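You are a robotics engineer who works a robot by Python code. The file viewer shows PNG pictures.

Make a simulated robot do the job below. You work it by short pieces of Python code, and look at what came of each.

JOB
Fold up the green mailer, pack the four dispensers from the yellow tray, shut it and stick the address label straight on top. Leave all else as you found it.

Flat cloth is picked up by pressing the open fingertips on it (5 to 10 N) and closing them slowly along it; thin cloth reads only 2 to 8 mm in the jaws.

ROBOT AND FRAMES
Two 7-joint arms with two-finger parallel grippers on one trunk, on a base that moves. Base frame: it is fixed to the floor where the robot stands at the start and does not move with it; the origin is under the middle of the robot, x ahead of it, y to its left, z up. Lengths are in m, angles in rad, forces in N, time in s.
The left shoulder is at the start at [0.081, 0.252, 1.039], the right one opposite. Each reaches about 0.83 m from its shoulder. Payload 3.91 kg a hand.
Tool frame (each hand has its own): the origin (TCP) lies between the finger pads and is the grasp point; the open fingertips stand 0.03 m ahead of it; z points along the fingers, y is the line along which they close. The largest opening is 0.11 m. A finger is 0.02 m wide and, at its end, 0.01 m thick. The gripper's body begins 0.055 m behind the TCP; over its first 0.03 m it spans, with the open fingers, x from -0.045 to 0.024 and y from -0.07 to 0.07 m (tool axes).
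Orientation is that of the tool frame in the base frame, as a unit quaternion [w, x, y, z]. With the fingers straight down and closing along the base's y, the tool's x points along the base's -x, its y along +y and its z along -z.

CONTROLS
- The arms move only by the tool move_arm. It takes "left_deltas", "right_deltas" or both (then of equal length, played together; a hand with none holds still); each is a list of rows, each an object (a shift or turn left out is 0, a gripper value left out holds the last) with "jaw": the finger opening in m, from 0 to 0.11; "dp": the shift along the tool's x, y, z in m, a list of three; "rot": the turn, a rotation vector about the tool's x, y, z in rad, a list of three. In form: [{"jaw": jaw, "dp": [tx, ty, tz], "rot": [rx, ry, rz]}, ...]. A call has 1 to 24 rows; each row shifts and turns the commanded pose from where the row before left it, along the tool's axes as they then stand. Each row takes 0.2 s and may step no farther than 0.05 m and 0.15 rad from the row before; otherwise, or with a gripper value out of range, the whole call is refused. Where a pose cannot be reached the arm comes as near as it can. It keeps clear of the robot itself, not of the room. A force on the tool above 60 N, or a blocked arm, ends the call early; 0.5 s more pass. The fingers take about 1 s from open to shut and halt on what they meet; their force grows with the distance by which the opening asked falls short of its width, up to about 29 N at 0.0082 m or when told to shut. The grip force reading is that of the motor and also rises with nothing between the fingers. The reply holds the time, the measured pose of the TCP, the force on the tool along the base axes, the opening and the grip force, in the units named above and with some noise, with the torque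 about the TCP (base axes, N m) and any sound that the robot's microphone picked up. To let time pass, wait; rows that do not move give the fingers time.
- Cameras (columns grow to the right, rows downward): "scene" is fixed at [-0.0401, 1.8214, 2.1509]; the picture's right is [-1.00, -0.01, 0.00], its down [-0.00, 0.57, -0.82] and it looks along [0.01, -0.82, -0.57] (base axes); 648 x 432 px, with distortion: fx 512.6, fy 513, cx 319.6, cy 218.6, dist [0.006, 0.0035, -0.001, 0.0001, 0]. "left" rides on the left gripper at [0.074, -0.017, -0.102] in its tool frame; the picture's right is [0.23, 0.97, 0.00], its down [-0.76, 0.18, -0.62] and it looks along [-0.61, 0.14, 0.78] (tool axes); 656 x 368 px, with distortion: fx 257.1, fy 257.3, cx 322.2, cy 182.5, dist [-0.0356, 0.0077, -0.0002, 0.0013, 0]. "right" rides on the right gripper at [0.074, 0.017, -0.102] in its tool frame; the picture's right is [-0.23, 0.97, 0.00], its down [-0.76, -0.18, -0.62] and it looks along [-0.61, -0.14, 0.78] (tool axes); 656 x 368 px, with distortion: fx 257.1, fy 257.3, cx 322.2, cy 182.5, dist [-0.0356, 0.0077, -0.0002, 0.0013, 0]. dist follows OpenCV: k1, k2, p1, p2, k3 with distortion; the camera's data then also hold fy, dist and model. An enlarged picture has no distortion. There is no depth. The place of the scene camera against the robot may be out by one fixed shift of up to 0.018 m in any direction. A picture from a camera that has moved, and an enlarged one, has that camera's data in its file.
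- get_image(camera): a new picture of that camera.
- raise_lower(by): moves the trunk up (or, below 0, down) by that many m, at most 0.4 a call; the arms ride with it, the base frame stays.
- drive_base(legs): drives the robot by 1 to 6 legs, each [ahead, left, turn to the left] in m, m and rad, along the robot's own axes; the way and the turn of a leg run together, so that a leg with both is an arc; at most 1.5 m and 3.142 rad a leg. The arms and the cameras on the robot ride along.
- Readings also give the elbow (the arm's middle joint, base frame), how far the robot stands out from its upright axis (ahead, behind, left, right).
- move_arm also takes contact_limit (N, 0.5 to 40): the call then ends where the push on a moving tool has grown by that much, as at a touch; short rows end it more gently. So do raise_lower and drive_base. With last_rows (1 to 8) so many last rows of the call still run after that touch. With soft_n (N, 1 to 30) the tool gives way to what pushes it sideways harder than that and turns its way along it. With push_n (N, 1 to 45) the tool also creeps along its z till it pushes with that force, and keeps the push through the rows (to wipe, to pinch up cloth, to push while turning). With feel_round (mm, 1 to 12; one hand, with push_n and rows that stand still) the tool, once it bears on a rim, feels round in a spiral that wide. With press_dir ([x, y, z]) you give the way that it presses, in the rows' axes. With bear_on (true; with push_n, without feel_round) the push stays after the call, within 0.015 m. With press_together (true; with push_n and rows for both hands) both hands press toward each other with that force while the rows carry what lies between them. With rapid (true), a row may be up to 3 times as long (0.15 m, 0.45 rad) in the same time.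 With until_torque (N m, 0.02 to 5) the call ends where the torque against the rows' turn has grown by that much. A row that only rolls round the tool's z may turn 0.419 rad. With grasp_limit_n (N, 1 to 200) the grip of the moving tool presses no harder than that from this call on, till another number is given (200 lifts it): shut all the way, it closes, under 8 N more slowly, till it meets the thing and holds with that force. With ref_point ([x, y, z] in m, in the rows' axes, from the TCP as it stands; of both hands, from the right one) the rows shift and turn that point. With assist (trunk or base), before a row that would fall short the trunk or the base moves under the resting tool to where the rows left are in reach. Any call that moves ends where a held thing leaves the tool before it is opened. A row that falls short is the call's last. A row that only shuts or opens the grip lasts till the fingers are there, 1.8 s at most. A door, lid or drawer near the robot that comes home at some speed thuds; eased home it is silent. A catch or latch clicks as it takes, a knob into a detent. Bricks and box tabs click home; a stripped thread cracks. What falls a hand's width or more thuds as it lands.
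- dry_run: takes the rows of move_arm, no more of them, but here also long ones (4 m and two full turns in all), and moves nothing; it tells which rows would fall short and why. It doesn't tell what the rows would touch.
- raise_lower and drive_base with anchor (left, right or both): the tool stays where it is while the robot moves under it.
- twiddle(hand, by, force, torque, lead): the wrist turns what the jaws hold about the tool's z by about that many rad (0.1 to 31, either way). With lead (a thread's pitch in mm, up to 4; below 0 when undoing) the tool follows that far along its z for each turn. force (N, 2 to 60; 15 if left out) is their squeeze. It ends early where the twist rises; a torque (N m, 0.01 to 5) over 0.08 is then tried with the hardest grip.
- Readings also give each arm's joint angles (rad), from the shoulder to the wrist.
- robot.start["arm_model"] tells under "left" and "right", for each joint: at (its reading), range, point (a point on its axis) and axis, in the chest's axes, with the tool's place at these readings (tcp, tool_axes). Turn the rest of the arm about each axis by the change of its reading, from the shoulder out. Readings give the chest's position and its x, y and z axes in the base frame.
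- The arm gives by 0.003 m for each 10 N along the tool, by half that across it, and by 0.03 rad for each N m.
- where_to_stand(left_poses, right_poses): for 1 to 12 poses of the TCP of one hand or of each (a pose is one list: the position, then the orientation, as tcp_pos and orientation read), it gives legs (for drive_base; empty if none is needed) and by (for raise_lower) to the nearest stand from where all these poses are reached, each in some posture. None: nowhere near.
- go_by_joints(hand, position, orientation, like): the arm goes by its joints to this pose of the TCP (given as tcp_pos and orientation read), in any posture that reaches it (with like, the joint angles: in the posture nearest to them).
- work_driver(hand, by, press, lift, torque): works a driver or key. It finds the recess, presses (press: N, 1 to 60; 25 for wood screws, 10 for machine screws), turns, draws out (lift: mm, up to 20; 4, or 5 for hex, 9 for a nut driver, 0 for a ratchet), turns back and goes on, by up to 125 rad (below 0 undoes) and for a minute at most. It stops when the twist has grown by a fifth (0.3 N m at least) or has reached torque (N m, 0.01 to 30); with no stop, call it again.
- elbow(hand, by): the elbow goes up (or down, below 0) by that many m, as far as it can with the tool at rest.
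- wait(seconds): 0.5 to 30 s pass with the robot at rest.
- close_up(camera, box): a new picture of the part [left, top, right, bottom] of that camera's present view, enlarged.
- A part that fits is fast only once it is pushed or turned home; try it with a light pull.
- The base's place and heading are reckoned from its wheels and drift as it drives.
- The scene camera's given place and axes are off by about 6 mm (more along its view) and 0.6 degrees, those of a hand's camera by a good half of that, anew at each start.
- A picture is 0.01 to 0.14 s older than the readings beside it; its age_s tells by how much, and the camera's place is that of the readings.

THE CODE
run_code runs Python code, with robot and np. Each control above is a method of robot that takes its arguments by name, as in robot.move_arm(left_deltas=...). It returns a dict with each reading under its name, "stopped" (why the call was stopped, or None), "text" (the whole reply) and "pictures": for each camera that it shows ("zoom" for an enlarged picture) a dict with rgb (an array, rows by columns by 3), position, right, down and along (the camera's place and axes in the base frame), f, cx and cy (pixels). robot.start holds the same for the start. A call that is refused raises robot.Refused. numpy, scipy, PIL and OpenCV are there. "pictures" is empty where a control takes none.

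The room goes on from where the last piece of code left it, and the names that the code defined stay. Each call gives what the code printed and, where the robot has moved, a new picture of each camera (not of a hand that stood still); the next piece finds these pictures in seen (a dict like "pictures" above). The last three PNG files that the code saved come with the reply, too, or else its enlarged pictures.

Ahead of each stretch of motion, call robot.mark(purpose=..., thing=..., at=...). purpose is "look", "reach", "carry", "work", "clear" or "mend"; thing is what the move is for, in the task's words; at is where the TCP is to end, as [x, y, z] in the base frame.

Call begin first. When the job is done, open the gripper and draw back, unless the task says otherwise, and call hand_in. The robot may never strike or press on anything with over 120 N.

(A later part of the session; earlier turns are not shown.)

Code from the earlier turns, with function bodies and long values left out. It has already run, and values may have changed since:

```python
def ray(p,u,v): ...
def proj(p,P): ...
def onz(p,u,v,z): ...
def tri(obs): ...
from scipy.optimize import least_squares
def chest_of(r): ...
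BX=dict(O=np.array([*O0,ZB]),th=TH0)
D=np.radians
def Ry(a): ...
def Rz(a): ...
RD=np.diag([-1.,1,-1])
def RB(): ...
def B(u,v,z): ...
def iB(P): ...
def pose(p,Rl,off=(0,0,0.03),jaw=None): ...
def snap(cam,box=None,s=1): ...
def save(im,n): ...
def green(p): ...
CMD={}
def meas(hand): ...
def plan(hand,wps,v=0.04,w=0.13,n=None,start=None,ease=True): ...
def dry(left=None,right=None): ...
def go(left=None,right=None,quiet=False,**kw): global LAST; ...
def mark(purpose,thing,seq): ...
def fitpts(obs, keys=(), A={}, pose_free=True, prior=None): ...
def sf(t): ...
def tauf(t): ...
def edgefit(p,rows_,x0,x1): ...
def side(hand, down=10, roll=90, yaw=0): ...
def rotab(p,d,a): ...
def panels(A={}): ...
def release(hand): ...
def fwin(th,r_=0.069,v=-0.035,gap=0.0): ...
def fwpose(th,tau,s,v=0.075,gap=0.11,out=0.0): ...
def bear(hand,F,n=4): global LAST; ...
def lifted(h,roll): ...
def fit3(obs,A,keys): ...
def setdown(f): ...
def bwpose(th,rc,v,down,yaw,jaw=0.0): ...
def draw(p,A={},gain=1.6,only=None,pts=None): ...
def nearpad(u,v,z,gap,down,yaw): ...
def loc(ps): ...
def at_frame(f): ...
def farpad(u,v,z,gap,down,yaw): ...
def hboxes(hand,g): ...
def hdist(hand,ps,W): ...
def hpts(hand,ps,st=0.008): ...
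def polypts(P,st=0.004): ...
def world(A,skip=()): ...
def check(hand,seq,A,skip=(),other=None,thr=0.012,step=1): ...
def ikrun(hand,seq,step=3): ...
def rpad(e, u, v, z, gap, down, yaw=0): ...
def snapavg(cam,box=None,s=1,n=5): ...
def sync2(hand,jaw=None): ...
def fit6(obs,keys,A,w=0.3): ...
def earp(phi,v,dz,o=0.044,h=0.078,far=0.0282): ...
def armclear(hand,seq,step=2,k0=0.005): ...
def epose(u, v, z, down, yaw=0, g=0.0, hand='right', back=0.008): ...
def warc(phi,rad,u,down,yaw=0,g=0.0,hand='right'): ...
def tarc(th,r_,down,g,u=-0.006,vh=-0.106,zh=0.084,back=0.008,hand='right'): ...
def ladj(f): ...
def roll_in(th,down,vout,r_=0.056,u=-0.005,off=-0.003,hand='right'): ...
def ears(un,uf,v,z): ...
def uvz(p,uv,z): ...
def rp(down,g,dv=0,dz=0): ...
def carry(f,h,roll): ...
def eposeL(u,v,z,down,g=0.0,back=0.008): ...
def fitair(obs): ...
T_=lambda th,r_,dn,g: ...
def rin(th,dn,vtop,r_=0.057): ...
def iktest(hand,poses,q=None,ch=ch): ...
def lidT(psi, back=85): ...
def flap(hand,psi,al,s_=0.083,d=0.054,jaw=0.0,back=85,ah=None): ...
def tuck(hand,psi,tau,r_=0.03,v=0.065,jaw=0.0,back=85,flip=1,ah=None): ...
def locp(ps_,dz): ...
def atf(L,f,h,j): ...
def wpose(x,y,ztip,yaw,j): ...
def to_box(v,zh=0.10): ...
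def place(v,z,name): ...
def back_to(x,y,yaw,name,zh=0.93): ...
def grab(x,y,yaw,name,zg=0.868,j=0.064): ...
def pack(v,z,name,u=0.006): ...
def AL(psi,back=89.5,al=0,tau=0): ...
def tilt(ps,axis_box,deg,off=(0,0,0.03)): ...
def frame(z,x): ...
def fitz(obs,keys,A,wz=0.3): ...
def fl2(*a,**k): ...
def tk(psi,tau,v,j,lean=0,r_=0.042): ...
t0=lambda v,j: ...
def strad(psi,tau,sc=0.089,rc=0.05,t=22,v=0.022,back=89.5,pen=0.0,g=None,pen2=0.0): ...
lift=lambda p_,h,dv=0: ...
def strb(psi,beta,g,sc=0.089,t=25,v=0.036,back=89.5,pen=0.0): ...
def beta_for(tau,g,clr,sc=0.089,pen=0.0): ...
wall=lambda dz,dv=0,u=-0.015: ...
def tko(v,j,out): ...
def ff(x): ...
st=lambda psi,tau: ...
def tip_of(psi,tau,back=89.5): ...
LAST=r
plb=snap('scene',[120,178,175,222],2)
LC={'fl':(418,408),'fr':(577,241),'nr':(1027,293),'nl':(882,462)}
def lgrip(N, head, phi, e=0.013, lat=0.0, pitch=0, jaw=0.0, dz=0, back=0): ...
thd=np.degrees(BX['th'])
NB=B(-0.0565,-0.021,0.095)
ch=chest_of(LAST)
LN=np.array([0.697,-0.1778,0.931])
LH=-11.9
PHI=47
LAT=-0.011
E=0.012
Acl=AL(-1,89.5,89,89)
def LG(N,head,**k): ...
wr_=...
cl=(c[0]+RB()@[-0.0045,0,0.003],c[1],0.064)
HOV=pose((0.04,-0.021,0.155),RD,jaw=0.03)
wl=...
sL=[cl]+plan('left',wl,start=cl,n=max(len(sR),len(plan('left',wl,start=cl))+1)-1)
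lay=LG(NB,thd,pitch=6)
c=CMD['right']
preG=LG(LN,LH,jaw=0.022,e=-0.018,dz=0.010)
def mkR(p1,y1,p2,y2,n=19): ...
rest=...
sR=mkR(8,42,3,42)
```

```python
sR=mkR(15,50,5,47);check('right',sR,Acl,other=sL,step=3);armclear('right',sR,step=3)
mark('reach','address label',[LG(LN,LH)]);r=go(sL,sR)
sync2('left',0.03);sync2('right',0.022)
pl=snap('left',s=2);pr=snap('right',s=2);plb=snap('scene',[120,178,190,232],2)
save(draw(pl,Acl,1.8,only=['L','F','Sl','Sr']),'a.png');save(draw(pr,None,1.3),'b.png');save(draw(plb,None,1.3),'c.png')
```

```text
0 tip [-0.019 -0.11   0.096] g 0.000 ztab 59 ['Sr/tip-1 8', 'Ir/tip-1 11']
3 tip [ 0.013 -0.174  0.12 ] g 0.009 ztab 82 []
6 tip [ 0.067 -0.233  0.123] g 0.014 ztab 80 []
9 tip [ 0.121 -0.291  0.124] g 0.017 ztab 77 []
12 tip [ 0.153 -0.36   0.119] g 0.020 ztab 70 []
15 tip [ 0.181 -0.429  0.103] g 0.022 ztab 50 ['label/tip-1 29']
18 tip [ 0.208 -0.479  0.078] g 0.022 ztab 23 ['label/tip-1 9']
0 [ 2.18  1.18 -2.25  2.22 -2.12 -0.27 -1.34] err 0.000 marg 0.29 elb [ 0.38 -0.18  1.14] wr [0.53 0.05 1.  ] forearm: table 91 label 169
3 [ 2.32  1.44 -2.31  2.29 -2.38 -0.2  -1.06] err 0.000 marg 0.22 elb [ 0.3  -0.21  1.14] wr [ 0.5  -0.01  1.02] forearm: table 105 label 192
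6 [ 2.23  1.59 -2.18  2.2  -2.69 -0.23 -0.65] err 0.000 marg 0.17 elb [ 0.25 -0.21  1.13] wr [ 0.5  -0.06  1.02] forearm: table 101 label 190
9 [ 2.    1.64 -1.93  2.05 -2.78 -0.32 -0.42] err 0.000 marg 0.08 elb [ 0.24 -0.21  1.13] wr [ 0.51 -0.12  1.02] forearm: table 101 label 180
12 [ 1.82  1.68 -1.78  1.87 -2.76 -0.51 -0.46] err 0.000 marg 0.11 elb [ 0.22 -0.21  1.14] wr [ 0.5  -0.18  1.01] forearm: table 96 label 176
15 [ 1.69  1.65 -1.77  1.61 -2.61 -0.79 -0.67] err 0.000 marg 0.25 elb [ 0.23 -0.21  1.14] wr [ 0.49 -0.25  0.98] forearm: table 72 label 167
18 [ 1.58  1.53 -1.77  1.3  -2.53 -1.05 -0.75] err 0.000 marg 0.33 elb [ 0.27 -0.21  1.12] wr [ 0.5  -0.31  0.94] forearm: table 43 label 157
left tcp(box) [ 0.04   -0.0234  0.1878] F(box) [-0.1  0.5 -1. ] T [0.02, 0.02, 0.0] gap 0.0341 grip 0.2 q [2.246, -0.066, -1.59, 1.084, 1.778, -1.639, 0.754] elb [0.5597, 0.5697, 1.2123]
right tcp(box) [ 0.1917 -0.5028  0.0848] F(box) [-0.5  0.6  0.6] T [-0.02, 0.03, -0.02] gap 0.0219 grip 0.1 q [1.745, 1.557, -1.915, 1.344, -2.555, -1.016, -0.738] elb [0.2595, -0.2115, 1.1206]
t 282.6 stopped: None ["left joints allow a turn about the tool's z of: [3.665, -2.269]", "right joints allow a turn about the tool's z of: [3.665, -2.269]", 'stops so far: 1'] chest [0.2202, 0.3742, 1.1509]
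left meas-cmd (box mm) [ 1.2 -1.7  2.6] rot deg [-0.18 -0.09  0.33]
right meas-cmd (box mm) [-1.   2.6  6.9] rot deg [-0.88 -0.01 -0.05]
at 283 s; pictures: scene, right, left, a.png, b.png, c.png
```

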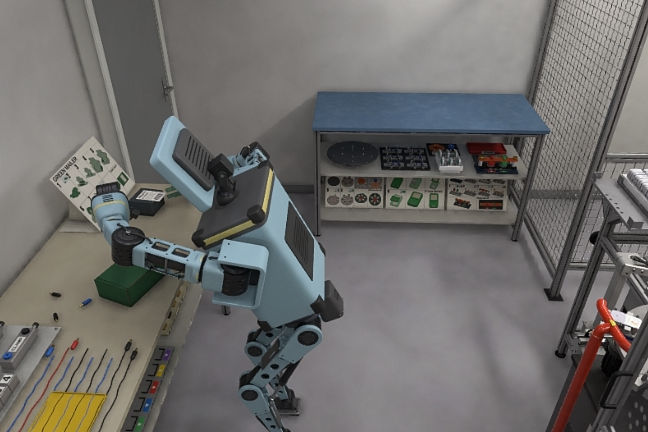

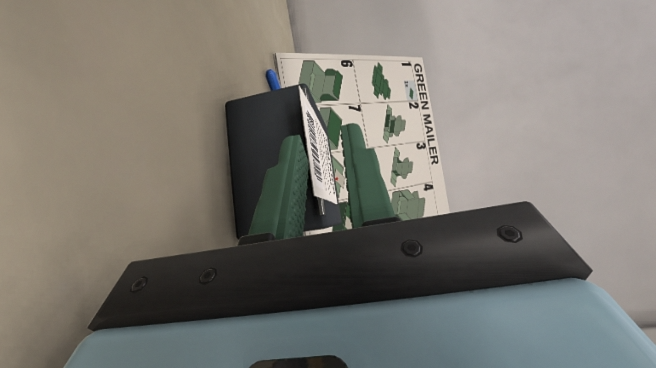

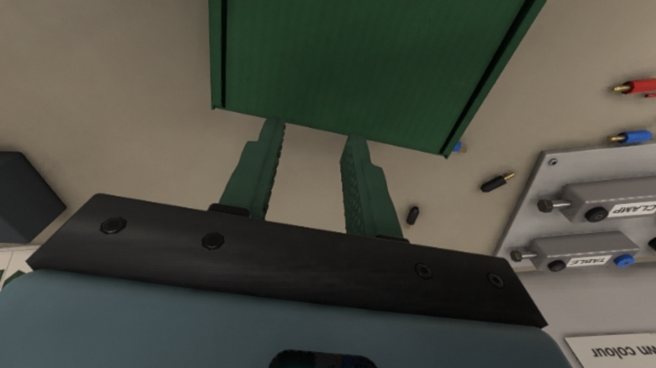

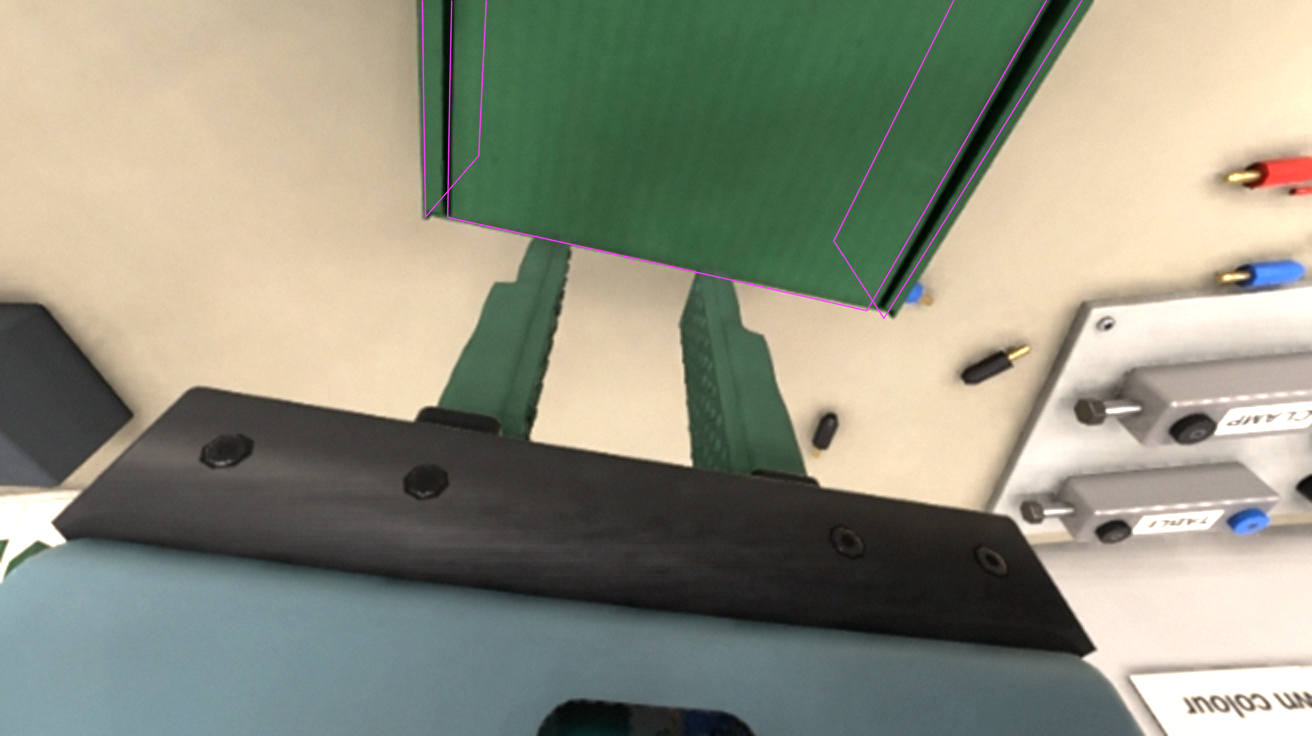

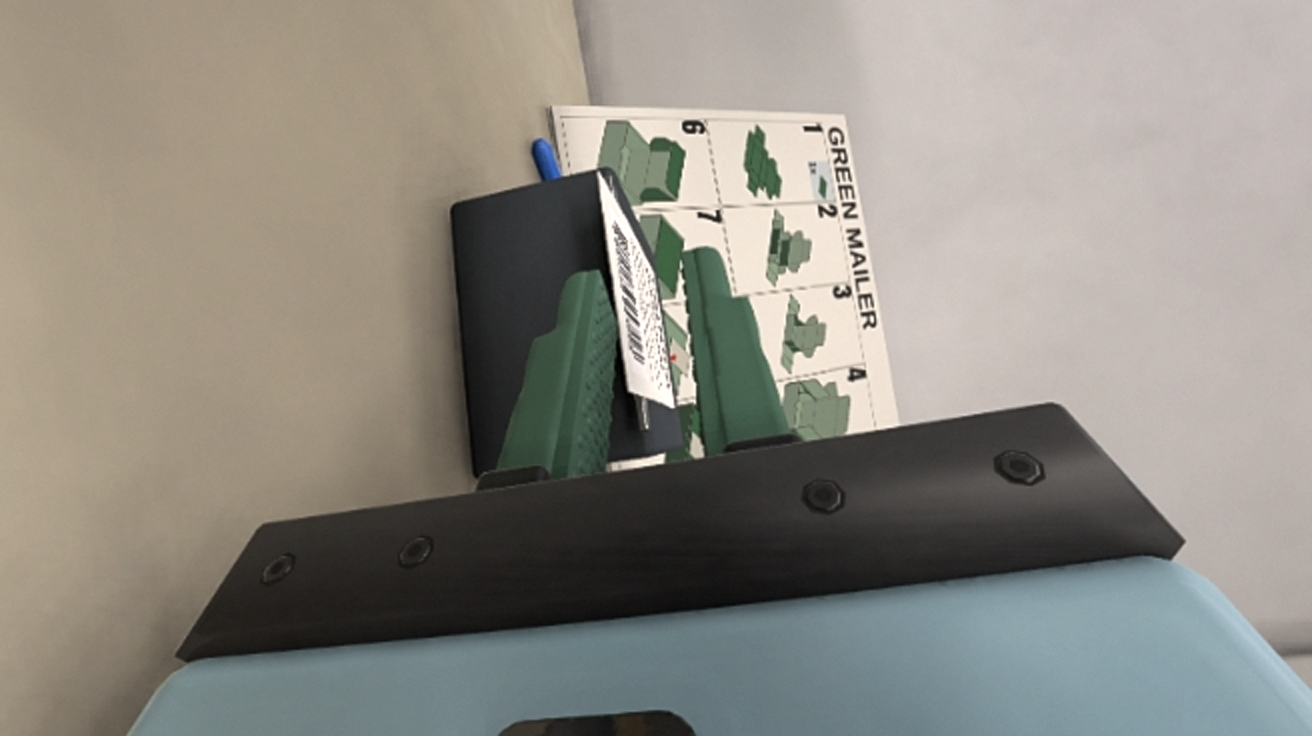

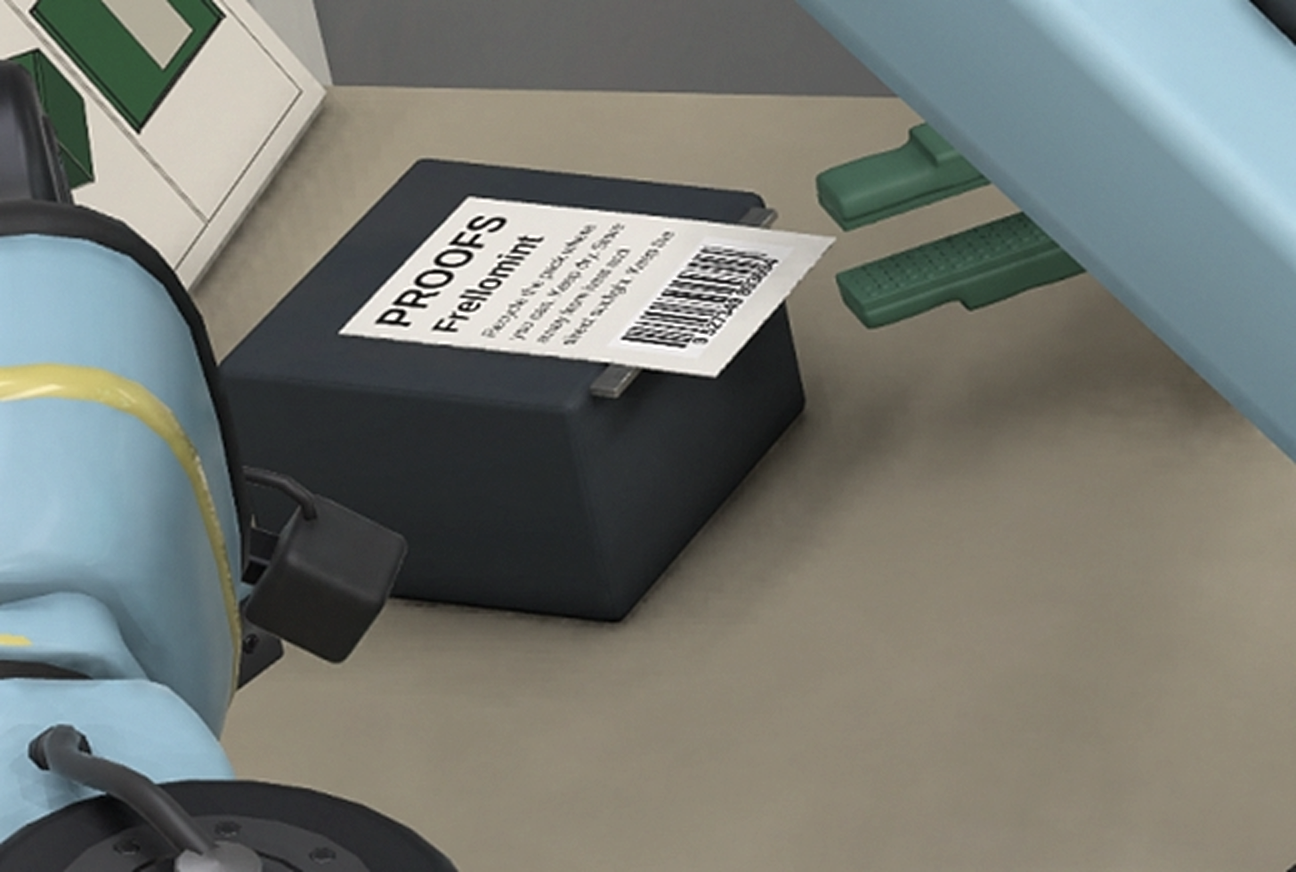

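```python
prz=snap('right',[240,70,400,230],2);save(draw(prz,None,1.1),'a.png');print(prz['rgb'].shape)
c=CMD['right'];tipc=[c[0]+c[1]@np.array([sx*0.01,sy*0.011,0.03]) for sx in(1,-1) for sy in(1,-1)]
print(proj(plb,tipc).round(0),proj(prz,tipc).round(0))
prc=snap('right',[270,40,470,230],2);save(np.rot90(draw(prc,None,1.2),1).copy(),'b.png')
```

```text
(746, 1312, 3)
[[846. 228.]
 [860. 294.]
 [820. 198.]
 [834. 264.]] [[745. 256.]
 [566. 295.]
 [775. 397.]
 [609. 429.]]
at 283 s; pictures: a.png, b.png
```

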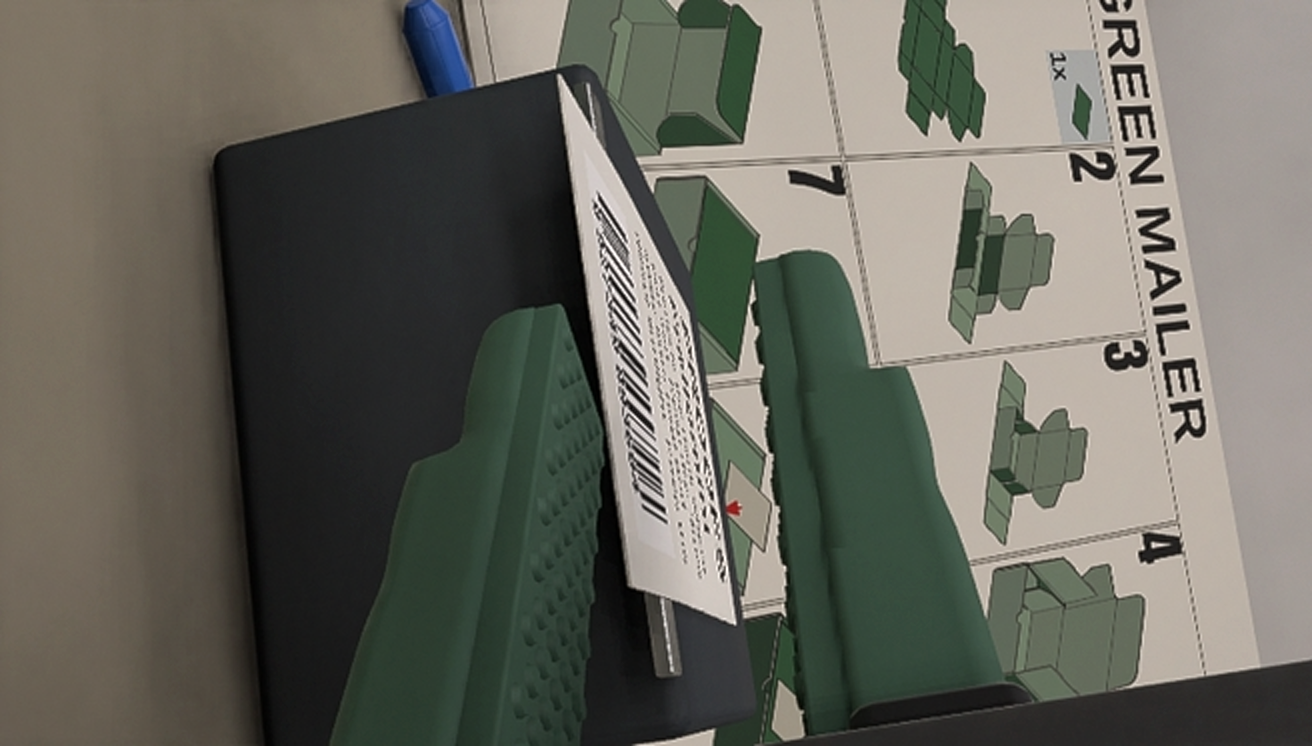

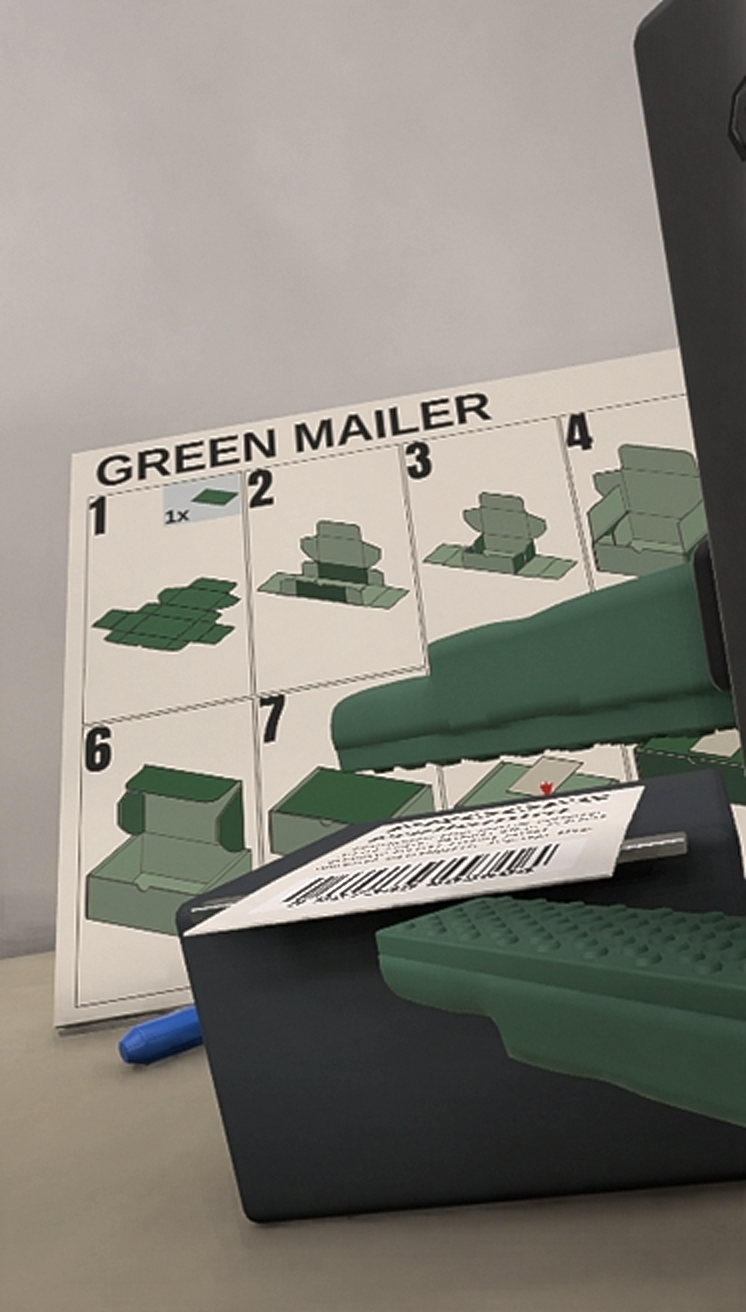

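```python
cr={'nl':(559,74),'nr':(630,587),'fr':(736,625),'fl':(692,315)};cs_={'fl':(339,331),'fr':(469,197),'nr':(836,238),'nl':(718,376)}
P={}
for k in cr:
    P[k],res=tri([(prz,*cr[k]),(plb,*cs_[k])]);print(k,P[k].round(4),np.round(res,4))
def lcorn(x):
    Q=Rz(x[3]);return {k:x[:3]+Q@np.array([a*x[4],l*x[5]/2,0]) for k,(a,l) in{'nl':(0,1),'nr':(0,-1),'fl':(1,1),'fr':(1,-1)}.items()}
def f(x):
    C=lcorn(x);r=[]
    for k in C:
        for p_,uv in((prz,cr[k]),(plb,cs_[k])):r+=list((proj(p_,C[k])[0]-uv)/p_['f']*np.linalg.norm(C[k]-p_['position'])*1000)
    return r
s_=least_squares(f,[*LN,LH,0.114,0.076]);print(s_.x.round(4),np.round(s_.fun,1));LX=s_.x
bar=tri([(prz,668,677),(plb,768,210)]);print('bar right end',bar)
for nm,uv in(('bar front-left',(619,393)),('bar front-right',(778,211))):print(nm,Rz(-LX[3])@(onz(plb,*uv,LX[2]-0.0012)-LX[:3]))
print('tip now',Rz(-LX[3])@(c[0]+0.03*c[1][:,2]-LX[:3]))
```

```text
nl [ 0.7027 -0.1371  0.9337] [0.0011 0.0011]
nr [ 0.6881 -0.2114  0.9336] [0.001 0.001]
fr [ 0.7998 -0.2344  0.9345] [0.0015 0.0015]
fl [ 0.8155 -0.161   0.9349] [0.0018 0.0018]
[  0.6951  -0.1741   0.9341 -11.8688   0.1151   0.0752] [-0.6 -0.3 -0.6 -1.7 -0.7 -0.8  0.4 -1.3 -2.5 -0.4 -0.2 -1.3 -1.8 -0.3 -0.2 -1.4]
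bar right end (array([ 0.7122, -0.2287,  0.9326]), [np.float64(0.0009354330908188708), np.float64(0.0009354330908186841)])
bar front-left [ 0.0222  0.0522 -0.0012]
bar front-right [ 0.0236 -0.0478 -0.0012]
tip now [-0.016  -0.0116  0.0133]
at 283 s; pictures: none, as the robot has not moved
```

```python
LN=LX[:3].copy();LH=LX[3];LL,LW=LX[4:]
sR=plan('right',[LG(LN,LH,jaw=0.022,e=-0.012,dz=0.002),LG(LN,LH,jaw=0.022,e=0.0,dz=0.0),LG(LN,LH,jaw=0.022)],v=0.012)
armclear('right',sR,step=3)
mark('reach','address label',[LG(LN,LH)]);r=go(None,sR)
prz=snap('right',[240,50,400,230],2);plb=snap('scene',[120,178,190,232],2)
save(np.rot90(draw(prz,None,1.2),1).copy(),'a.png');save(draw(plb,None,1.3),'c.png')
t,R_=meas('right');print('tip',Rz(-LH)@(t+0.03*R_[:,2]-LN))
```

```text
0 [ 1.71  1.54 -1.9   1.33 -2.54 -1.03 -0.75] err 0.000 marg 0.33 elb [ 0.26 -0.21  1.12] wr [ 0.5  -0.31  0.94] forearm: table 46 label 157
3 [ 1.64  1.46 -1.85  1.21 -2.51 -1.07 -0.74] err 0.000 marg 0.35 elb [ 0.29 -0.21  1.11] wr [ 0.52 -0.31  0.93] forearm: table 35 label 134
4 [ 1.64  1.44 -1.83  1.2  -2.52 -1.07 -0.73] err 0.000 marg 0.35 elb [ 0.29 -0.21  1.11] wr [ 0.52 -0.31  0.93] forearm: table 35 label 130
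right tcp(box) [ 0.2203 -0.4958  0.0724] F(box) [ 0.4  0.3 -1.2] T [0.0, 0.0, -0.01] gap 0.0219 grip 0.1 q [1.709, 1.44, -1.916, 1.189, -2.508, -1.075, -0.721] elb [0.2954, -0.2069, 1.1121]
t 284.0 stopped: None ["right joints allow a turn about the tool's z of: [3.665, -2.269]", 'stops so far: 1'] chest [0.2202, 0.3741, 1.1509]
right meas-cmd (box mm) [ 0.6 -1.9  0.3] rot deg [-0.1   0.29  0.06]
tip [ 0.0122 -0.0129  0.0002]
at 284 s; pictures: scene, right, left, a.png, c.png
```

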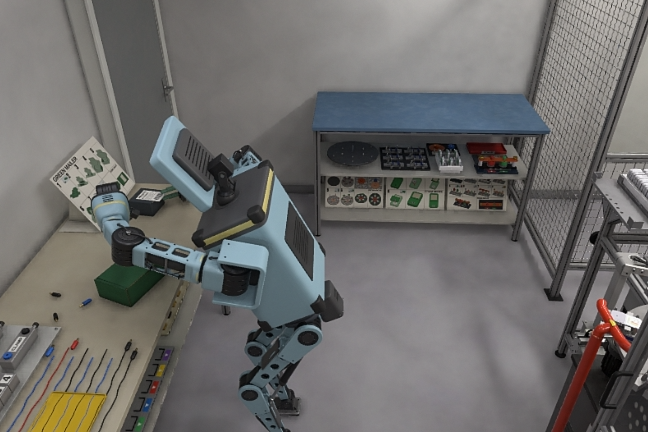

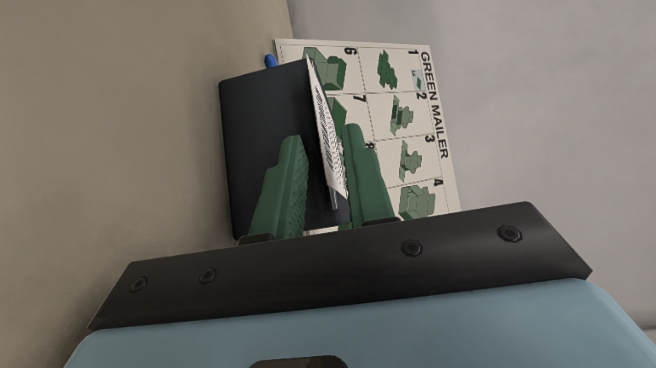

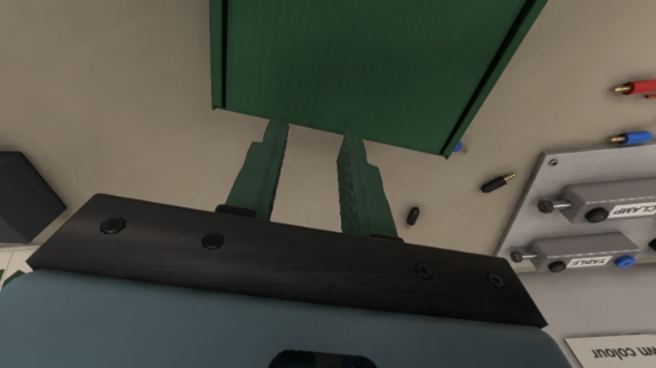

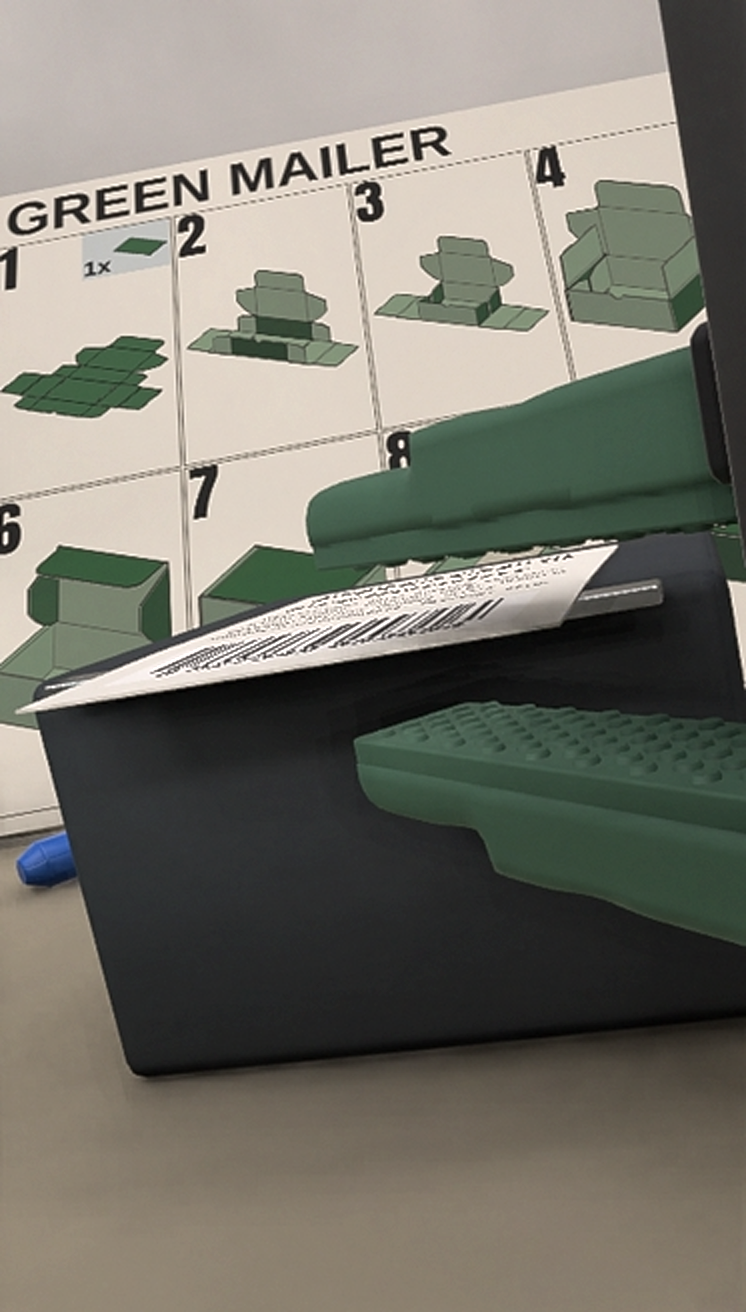

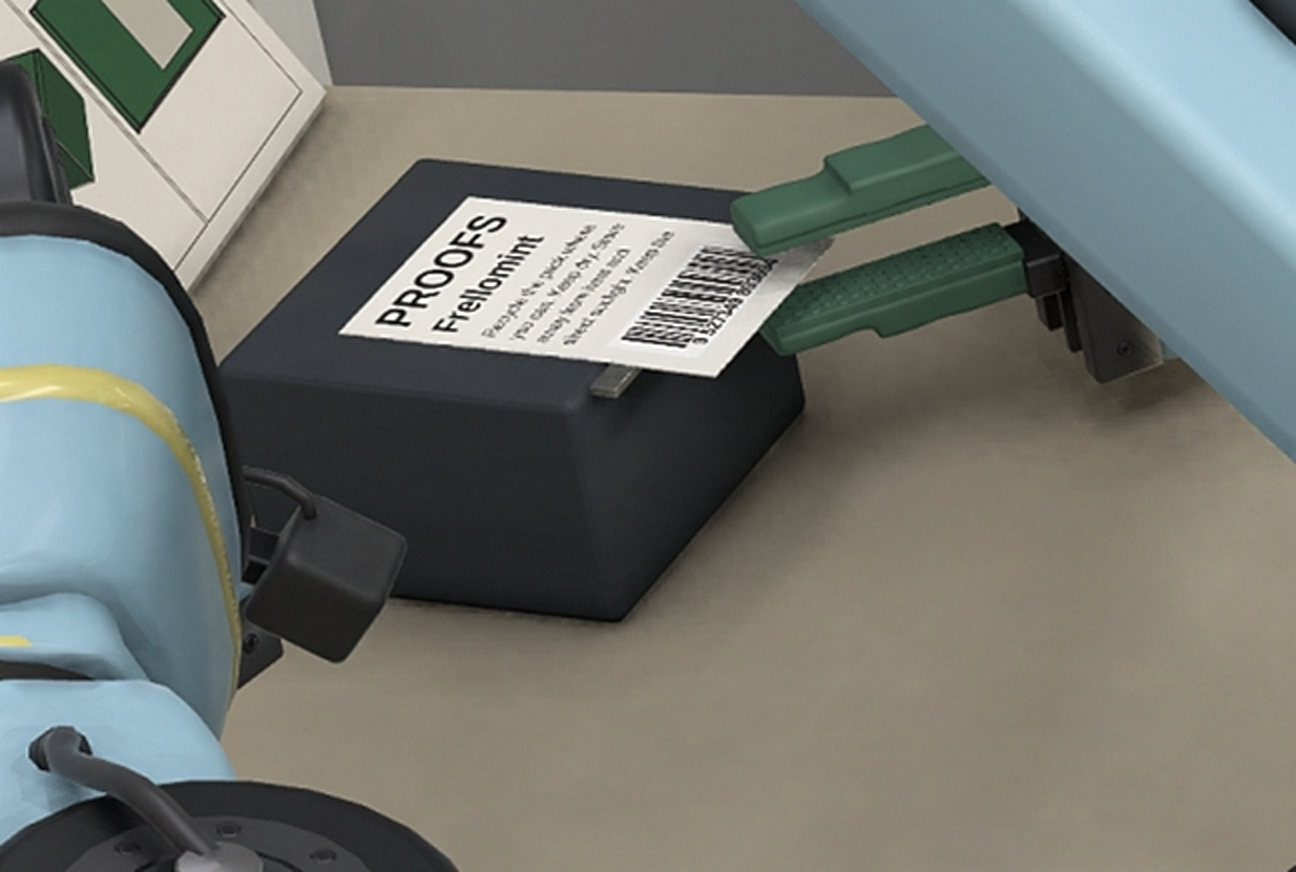

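```python
r=go(None,[LG(LN,LH,jaw=0.0)])
if r['right_finger_gap']<0.002:
    sR=[LG(LN,LH,e=E-0.002,dz=0.003),LG(LN,LH,e=E-0.005,dz=0.008),LG(LN,LH,e=E-0.008,dz=0.015)]
    mark('carry','address label',[lay]);r=go(None,sR,contact_limit=12)
prz=snap('right',[240,50,400,230],2);plb=snap('scene',[120,178,190,232],2)
save(np.rot90(draw(prz,None,1.2),1).copy(),'a.png');save(draw(plb,None,1.3),'c.png')
```

```text
right tcp(box) [ 0.2186 -0.4969  0.0729] F(box) [ 0.3 -0.3  3.4] T [0.05, -0.12, 0.06] gap 0.0001 grip 29.0 q [1.709, 1.44, -1.916, 1.187, -2.506, -1.077, -0.723] elb [0.2954, -0.2069, 1.1121]
t 284.6 stopped: None ["right joints allow a turn about the tool's z of: [3.665, -2.269]", 'stops so far: 1'] chest [0.2201, 0.3743, 1.1509]
right meas-cmd (box mm) [ 1.2 -0.6  2.2] rot deg [-0.01  0.16  0.21]
right tcp(box) [ 0.2111 -0.4976  0.0862] F(box) [-0.9 -0.1 -0.6] T [0.0, -0.01, -0.07] gap 0.0005 grip 28.6 q [1.737, 1.494, -1.895, 1.258, -2.55, -1.037, -0.696] elb [0.2788, -0.2084, 1.1147]
t 285.7 stopped: None ["right joints allow a turn about the tool's z of: [3.665, -2.269]", 'stops so far: 1'] chest [0.2202, 0.3742, 1.1509]
right meas-cmd (box mm) [ 1.5 -2.1  0.2] rot deg [-0.08  0.27 -0.01]
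at 286 s; pictures: scene, right, a.png, c.png
```

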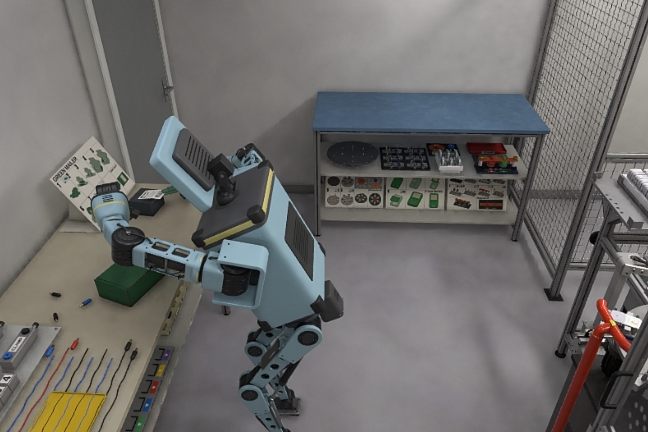

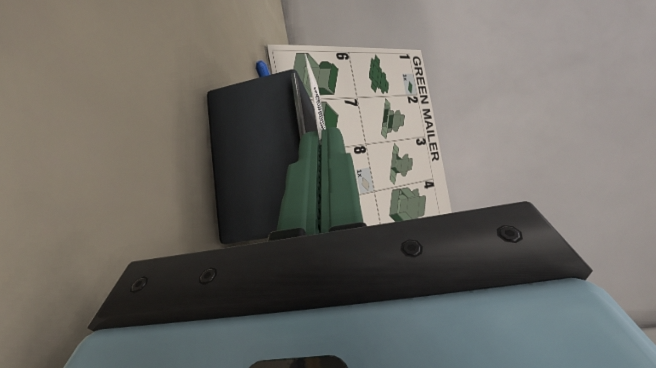

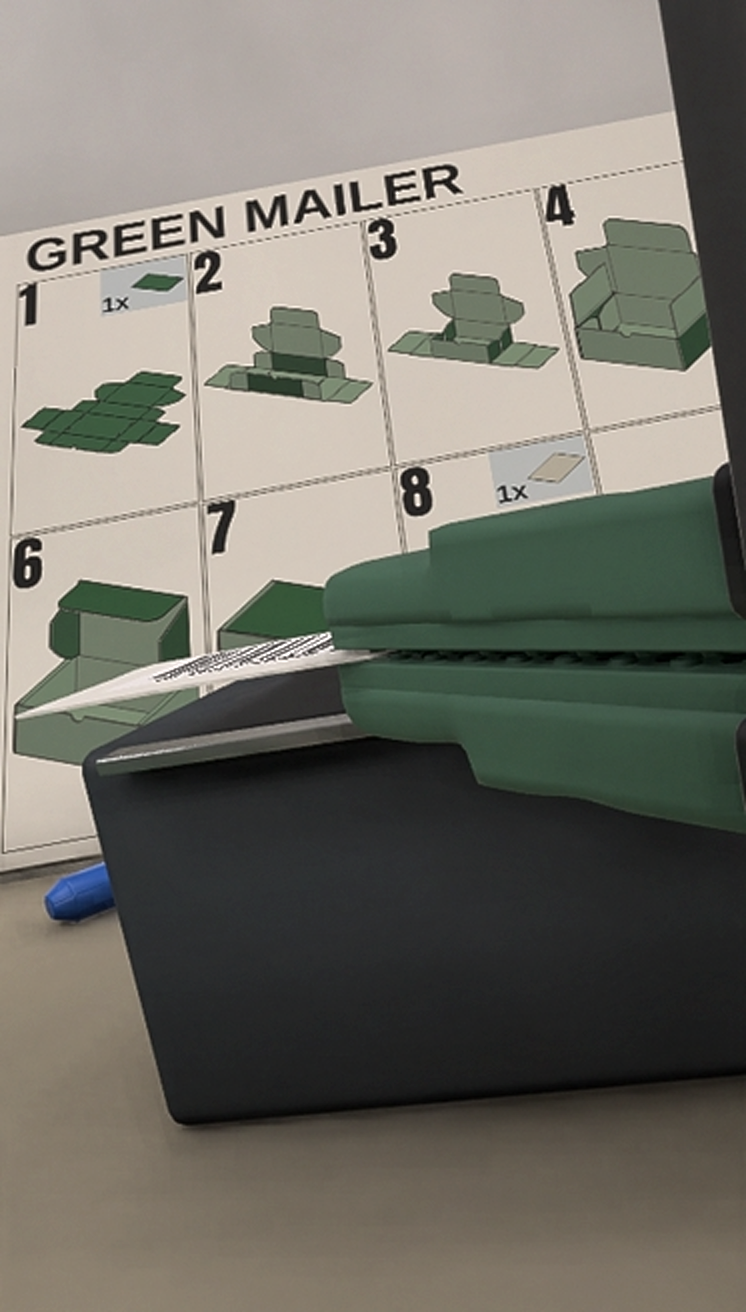

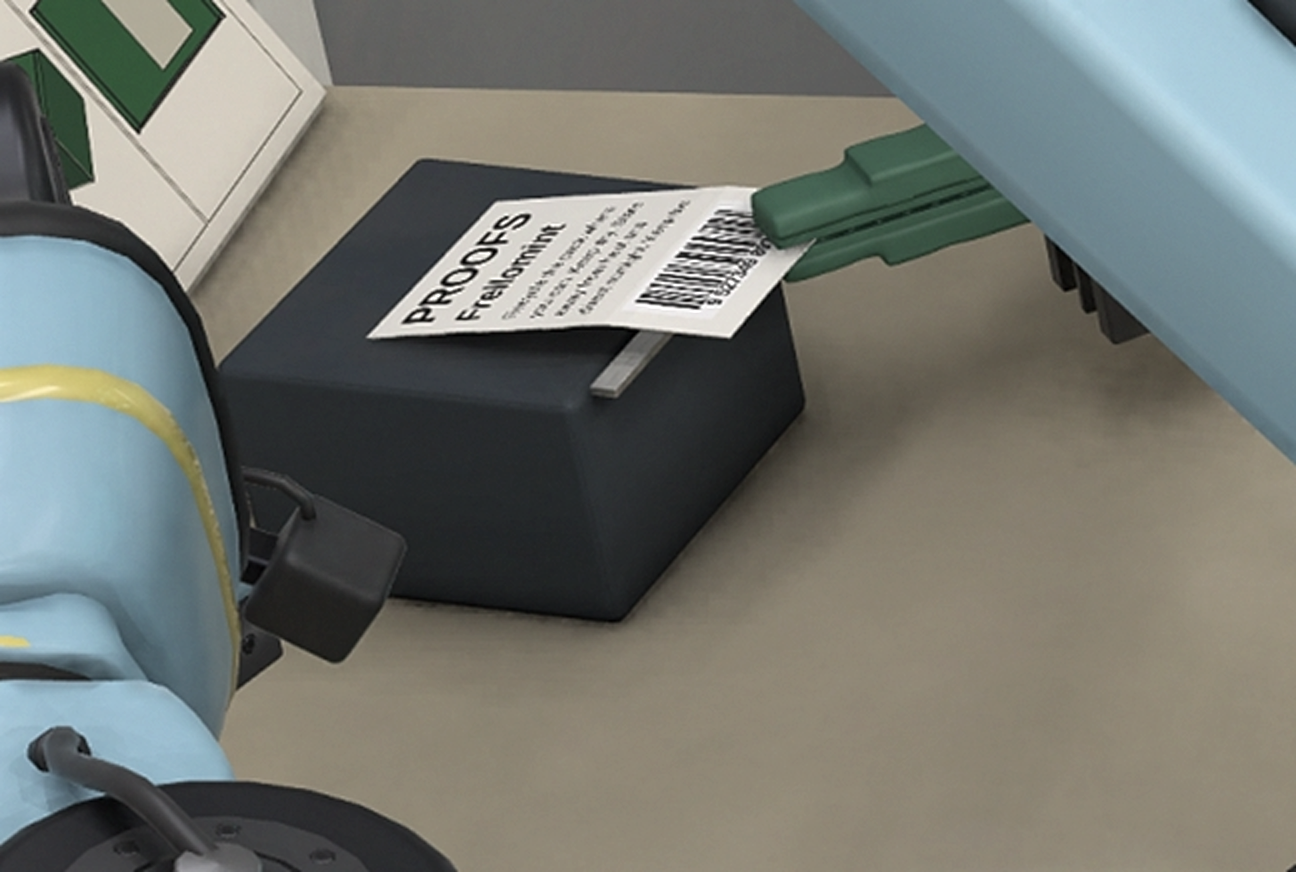

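```python
sR=plan('right',[LG(LN,LH,e=E-0.012,dz=0.045),LG(LN+[-0.012,0.035,0.075],LH-1)],v=0.022)
dry(None,sR);r=go(None,sR)
prz=snap('right',[200,30,420,230],2);plb=snap('scene',[120,172,190,226],2)
save(np.rot90(draw(prz,None,1.2),1).copy(),'a.png');save(draw(plb,None,1.3),'c.png')
```

```text
DRY every row is in reach
right tcp(box) [ 0.1932 -0.4706  0.1465] F(box) [-0.4  0.4 -0.4] T [0.01, -0.01, 0.06] gap 0.0005 grip 29.1 q [1.813, 1.639, -1.777, 1.529, -2.677, -0.819, -0.59] elb [0.2362, -0.2109, 1.1325]
t 287.3 stopped: None ["right joints allow a turn about the tool's z of: [3.491, -2.443]", 'stops so far: 1'] chest [0.2202, 0.3741, 1.1509]
right meas-cmd (box mm) [ 1.5 -2.2  0.9] rot deg [0.03 0.05 0.13]
at 287 s; pictures: scene, right, a.png, c.png
```

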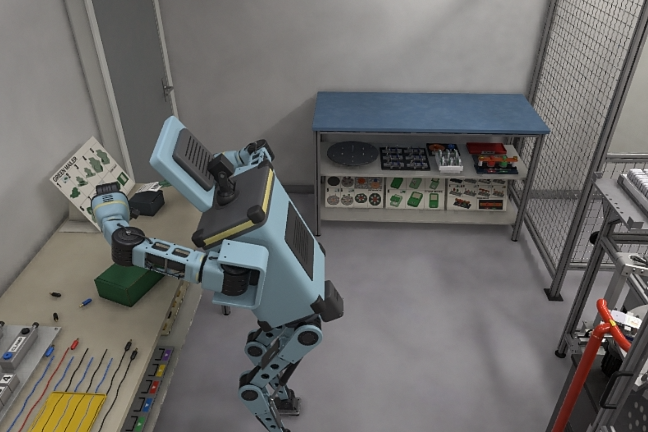

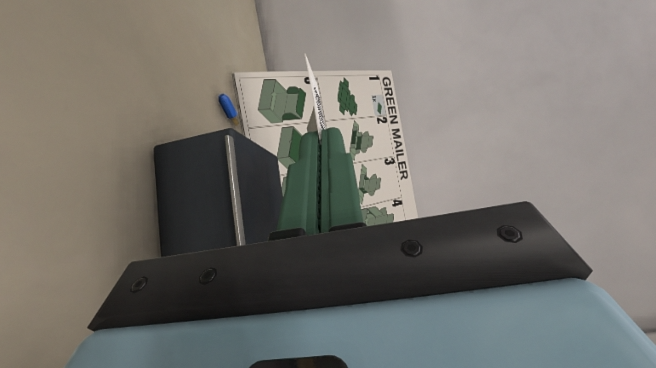

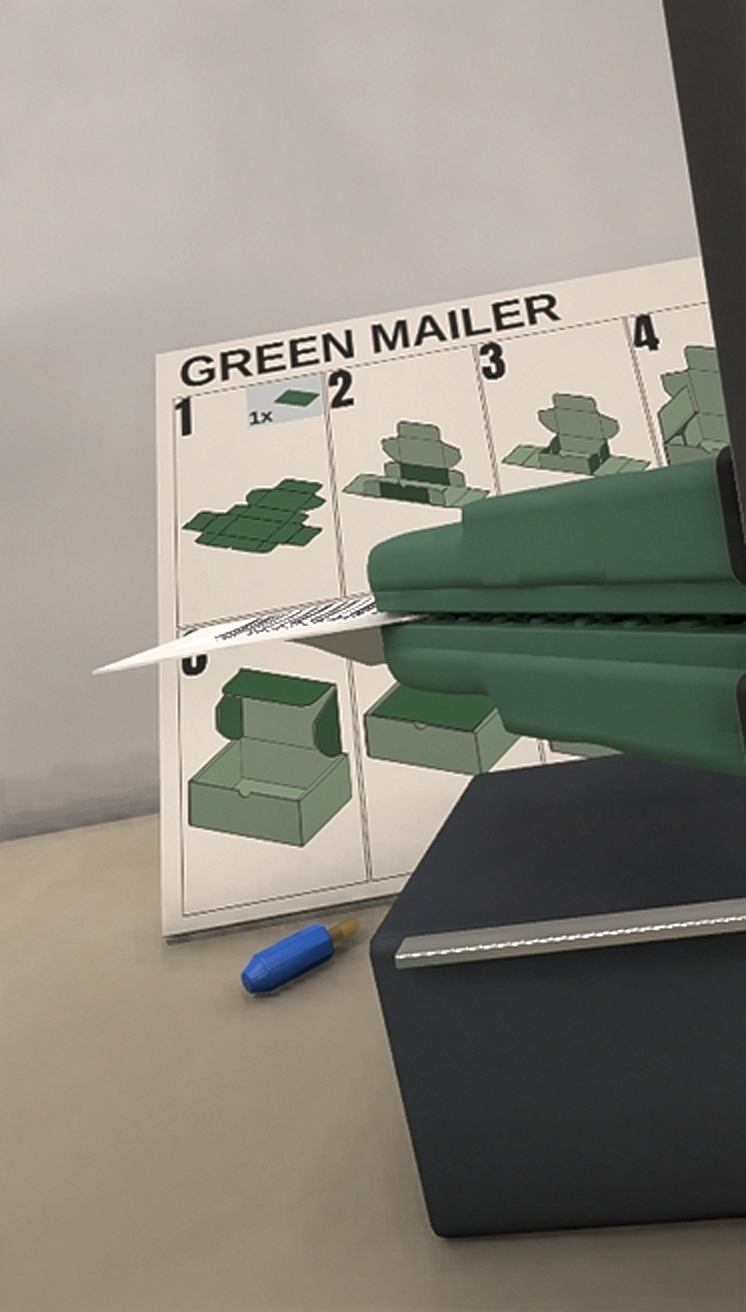

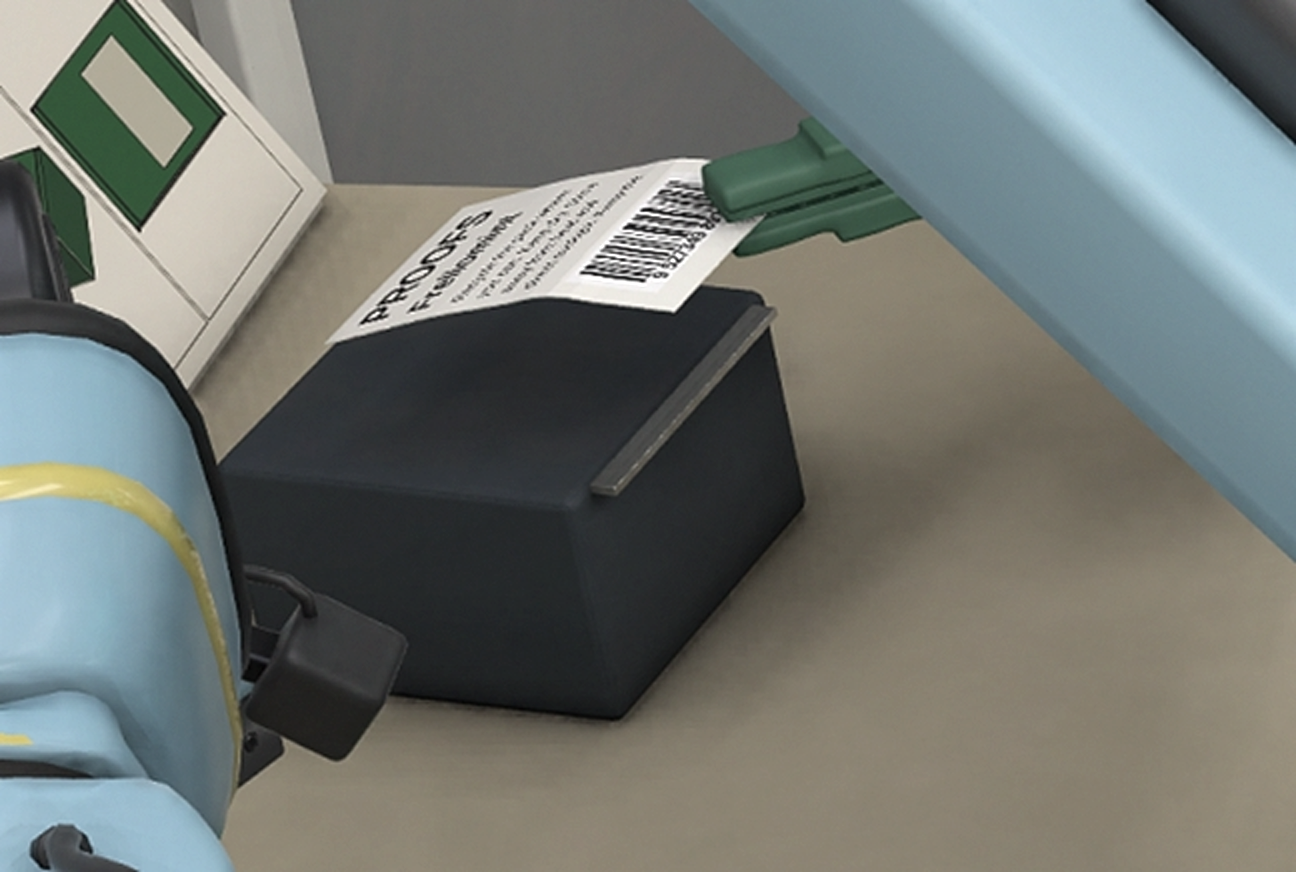

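```python
t,R_=meas('right');tipw=t+0.03*R_[:,2];hd=LH-1
N0=tipw-Rz(hd)@np.array([0.012,-0.0125,0]);nl=Rz(hd)@np.array([0,1.,0])
def onplane(p,uv,P0,n):
    d=ray(p,*uv);return p['position']+d*((P0-p['position'])@n)/(d@n)
pts=[Rz(-hd)@(onplane(plb,uv,N0+nl*LW/2,nl)-N0) for uv in[(675,311),(552,298),(440,317),(326,343)]];print(np.round(pts,4),np.round(np.linalg.norm(np.diff(pts,axis=0),axis=1),4))
thd=np.degrees(BX['th'])
hovR=LG(B(-0.0535,-0.0205,0.122),thd)
sR=plan('right',[LG(np.array([0.695,0.0,1.005]),-16),LG(np.array([0.672,0.18,0.998]),-21),LG(B(-0.0535,-0.06,0.125),thd+0.5),hovR],v=0.036)
print(len(sR));check('right',sR,Acl,step=3);armclear('right',sR,step=3);d_=dry(None,sR)
```

```text
[[-0.      0.0376 -0.0046]
 [ 0.0367  0.0376 -0.0053]
 [ 0.0726  0.0376 -0.016 ]
 [ 0.1101  0.0376 -0.0292]] [0.0368 0.0374 0.0397]
16
0 tip [ 0.205 -0.427  0.146] g 0.000 ztab 91 []
3 tip [ 0.171 -0.333  0.143] g 0.000 ztab 88 []
6 tip [ 0.126 -0.243  0.139] g 0.000 ztab 85 []
9 tip [ 0.069 -0.161  0.135] g 0.000 ztab 81 []
12 tip [-0.012 -0.103  0.129] g 0.000 ztab 74 []
15 tip [-0.042 -0.032  0.122] g 0.000 ztab 67 ['Sr/body 10']
0 [ 1.78  1.65 -1.75  1.6  -2.63 -0.76 -0.65] err 0.000 marg 0.23 elb [ 0.23 -0.21  1.14] wr [ 0.51 -0.26  1.01] forearm: table 93 label 162
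3 [ 1.74  1.62 -1.73  1.93 -2.23 -0.47 -1.11] err 0.000 marg 0.58 elb [ 0.24 -0.21  1.13] wr [ 0.52 -0.15  1.01] forearm: table 90 label 164
6 [ 1.7   1.52 -1.72  2.2  -1.31 -0.43 -2.1 ] err 0.000 marg 0.32 elb [ 0.28 -0.21  1.12] wr [ 0.51 -0.04  1.  ] forearm: table 84 label 178
9 [ 1.67  1.29 -1.75  2.39 -0.77 -0.75 -2.73] err 0.000 marg 0.12 elb [ 0.34 -0.19  1.09] wr [0.48 0.07 1.  ] forearm: table 73 label 209
12 [ 1.63  0.99 -1.85  2.51 -0.7  -1.2  -2.98] err 0.019 marg 0.00 elb [ 0.42 -0.14  1.05] wr [0.44 0.16 0.99] forearm: table 54 label 234
13 [ 1.68  0.83 -1.95  2.51 -0.68 -1.38 -3.  ] err 0.022 marg 0.00 elb [ 0.46 -0.11  1.05] wr [0.42 0.19 0.98] forearm: table 49 label 240
15 [ 1.75  0.62 -1.97  2.44 -0.59 -1.51 -2.98] err 0.000 marg 0.03 elb [ 0.51 -0.05  1.05] wr [0.43 0.24 0.99] forearm: table 52 label 253
DRY right hand would fall short: row 13, 14 (row 13: joint 4 at its end (1 is at the shoulder); short by 0.023 m and 0.0 rad; another posture of the arm reaches the last pose; with assist the robot looks for a place from which the rows are in reach)
at 287 s; pictures: scene
```

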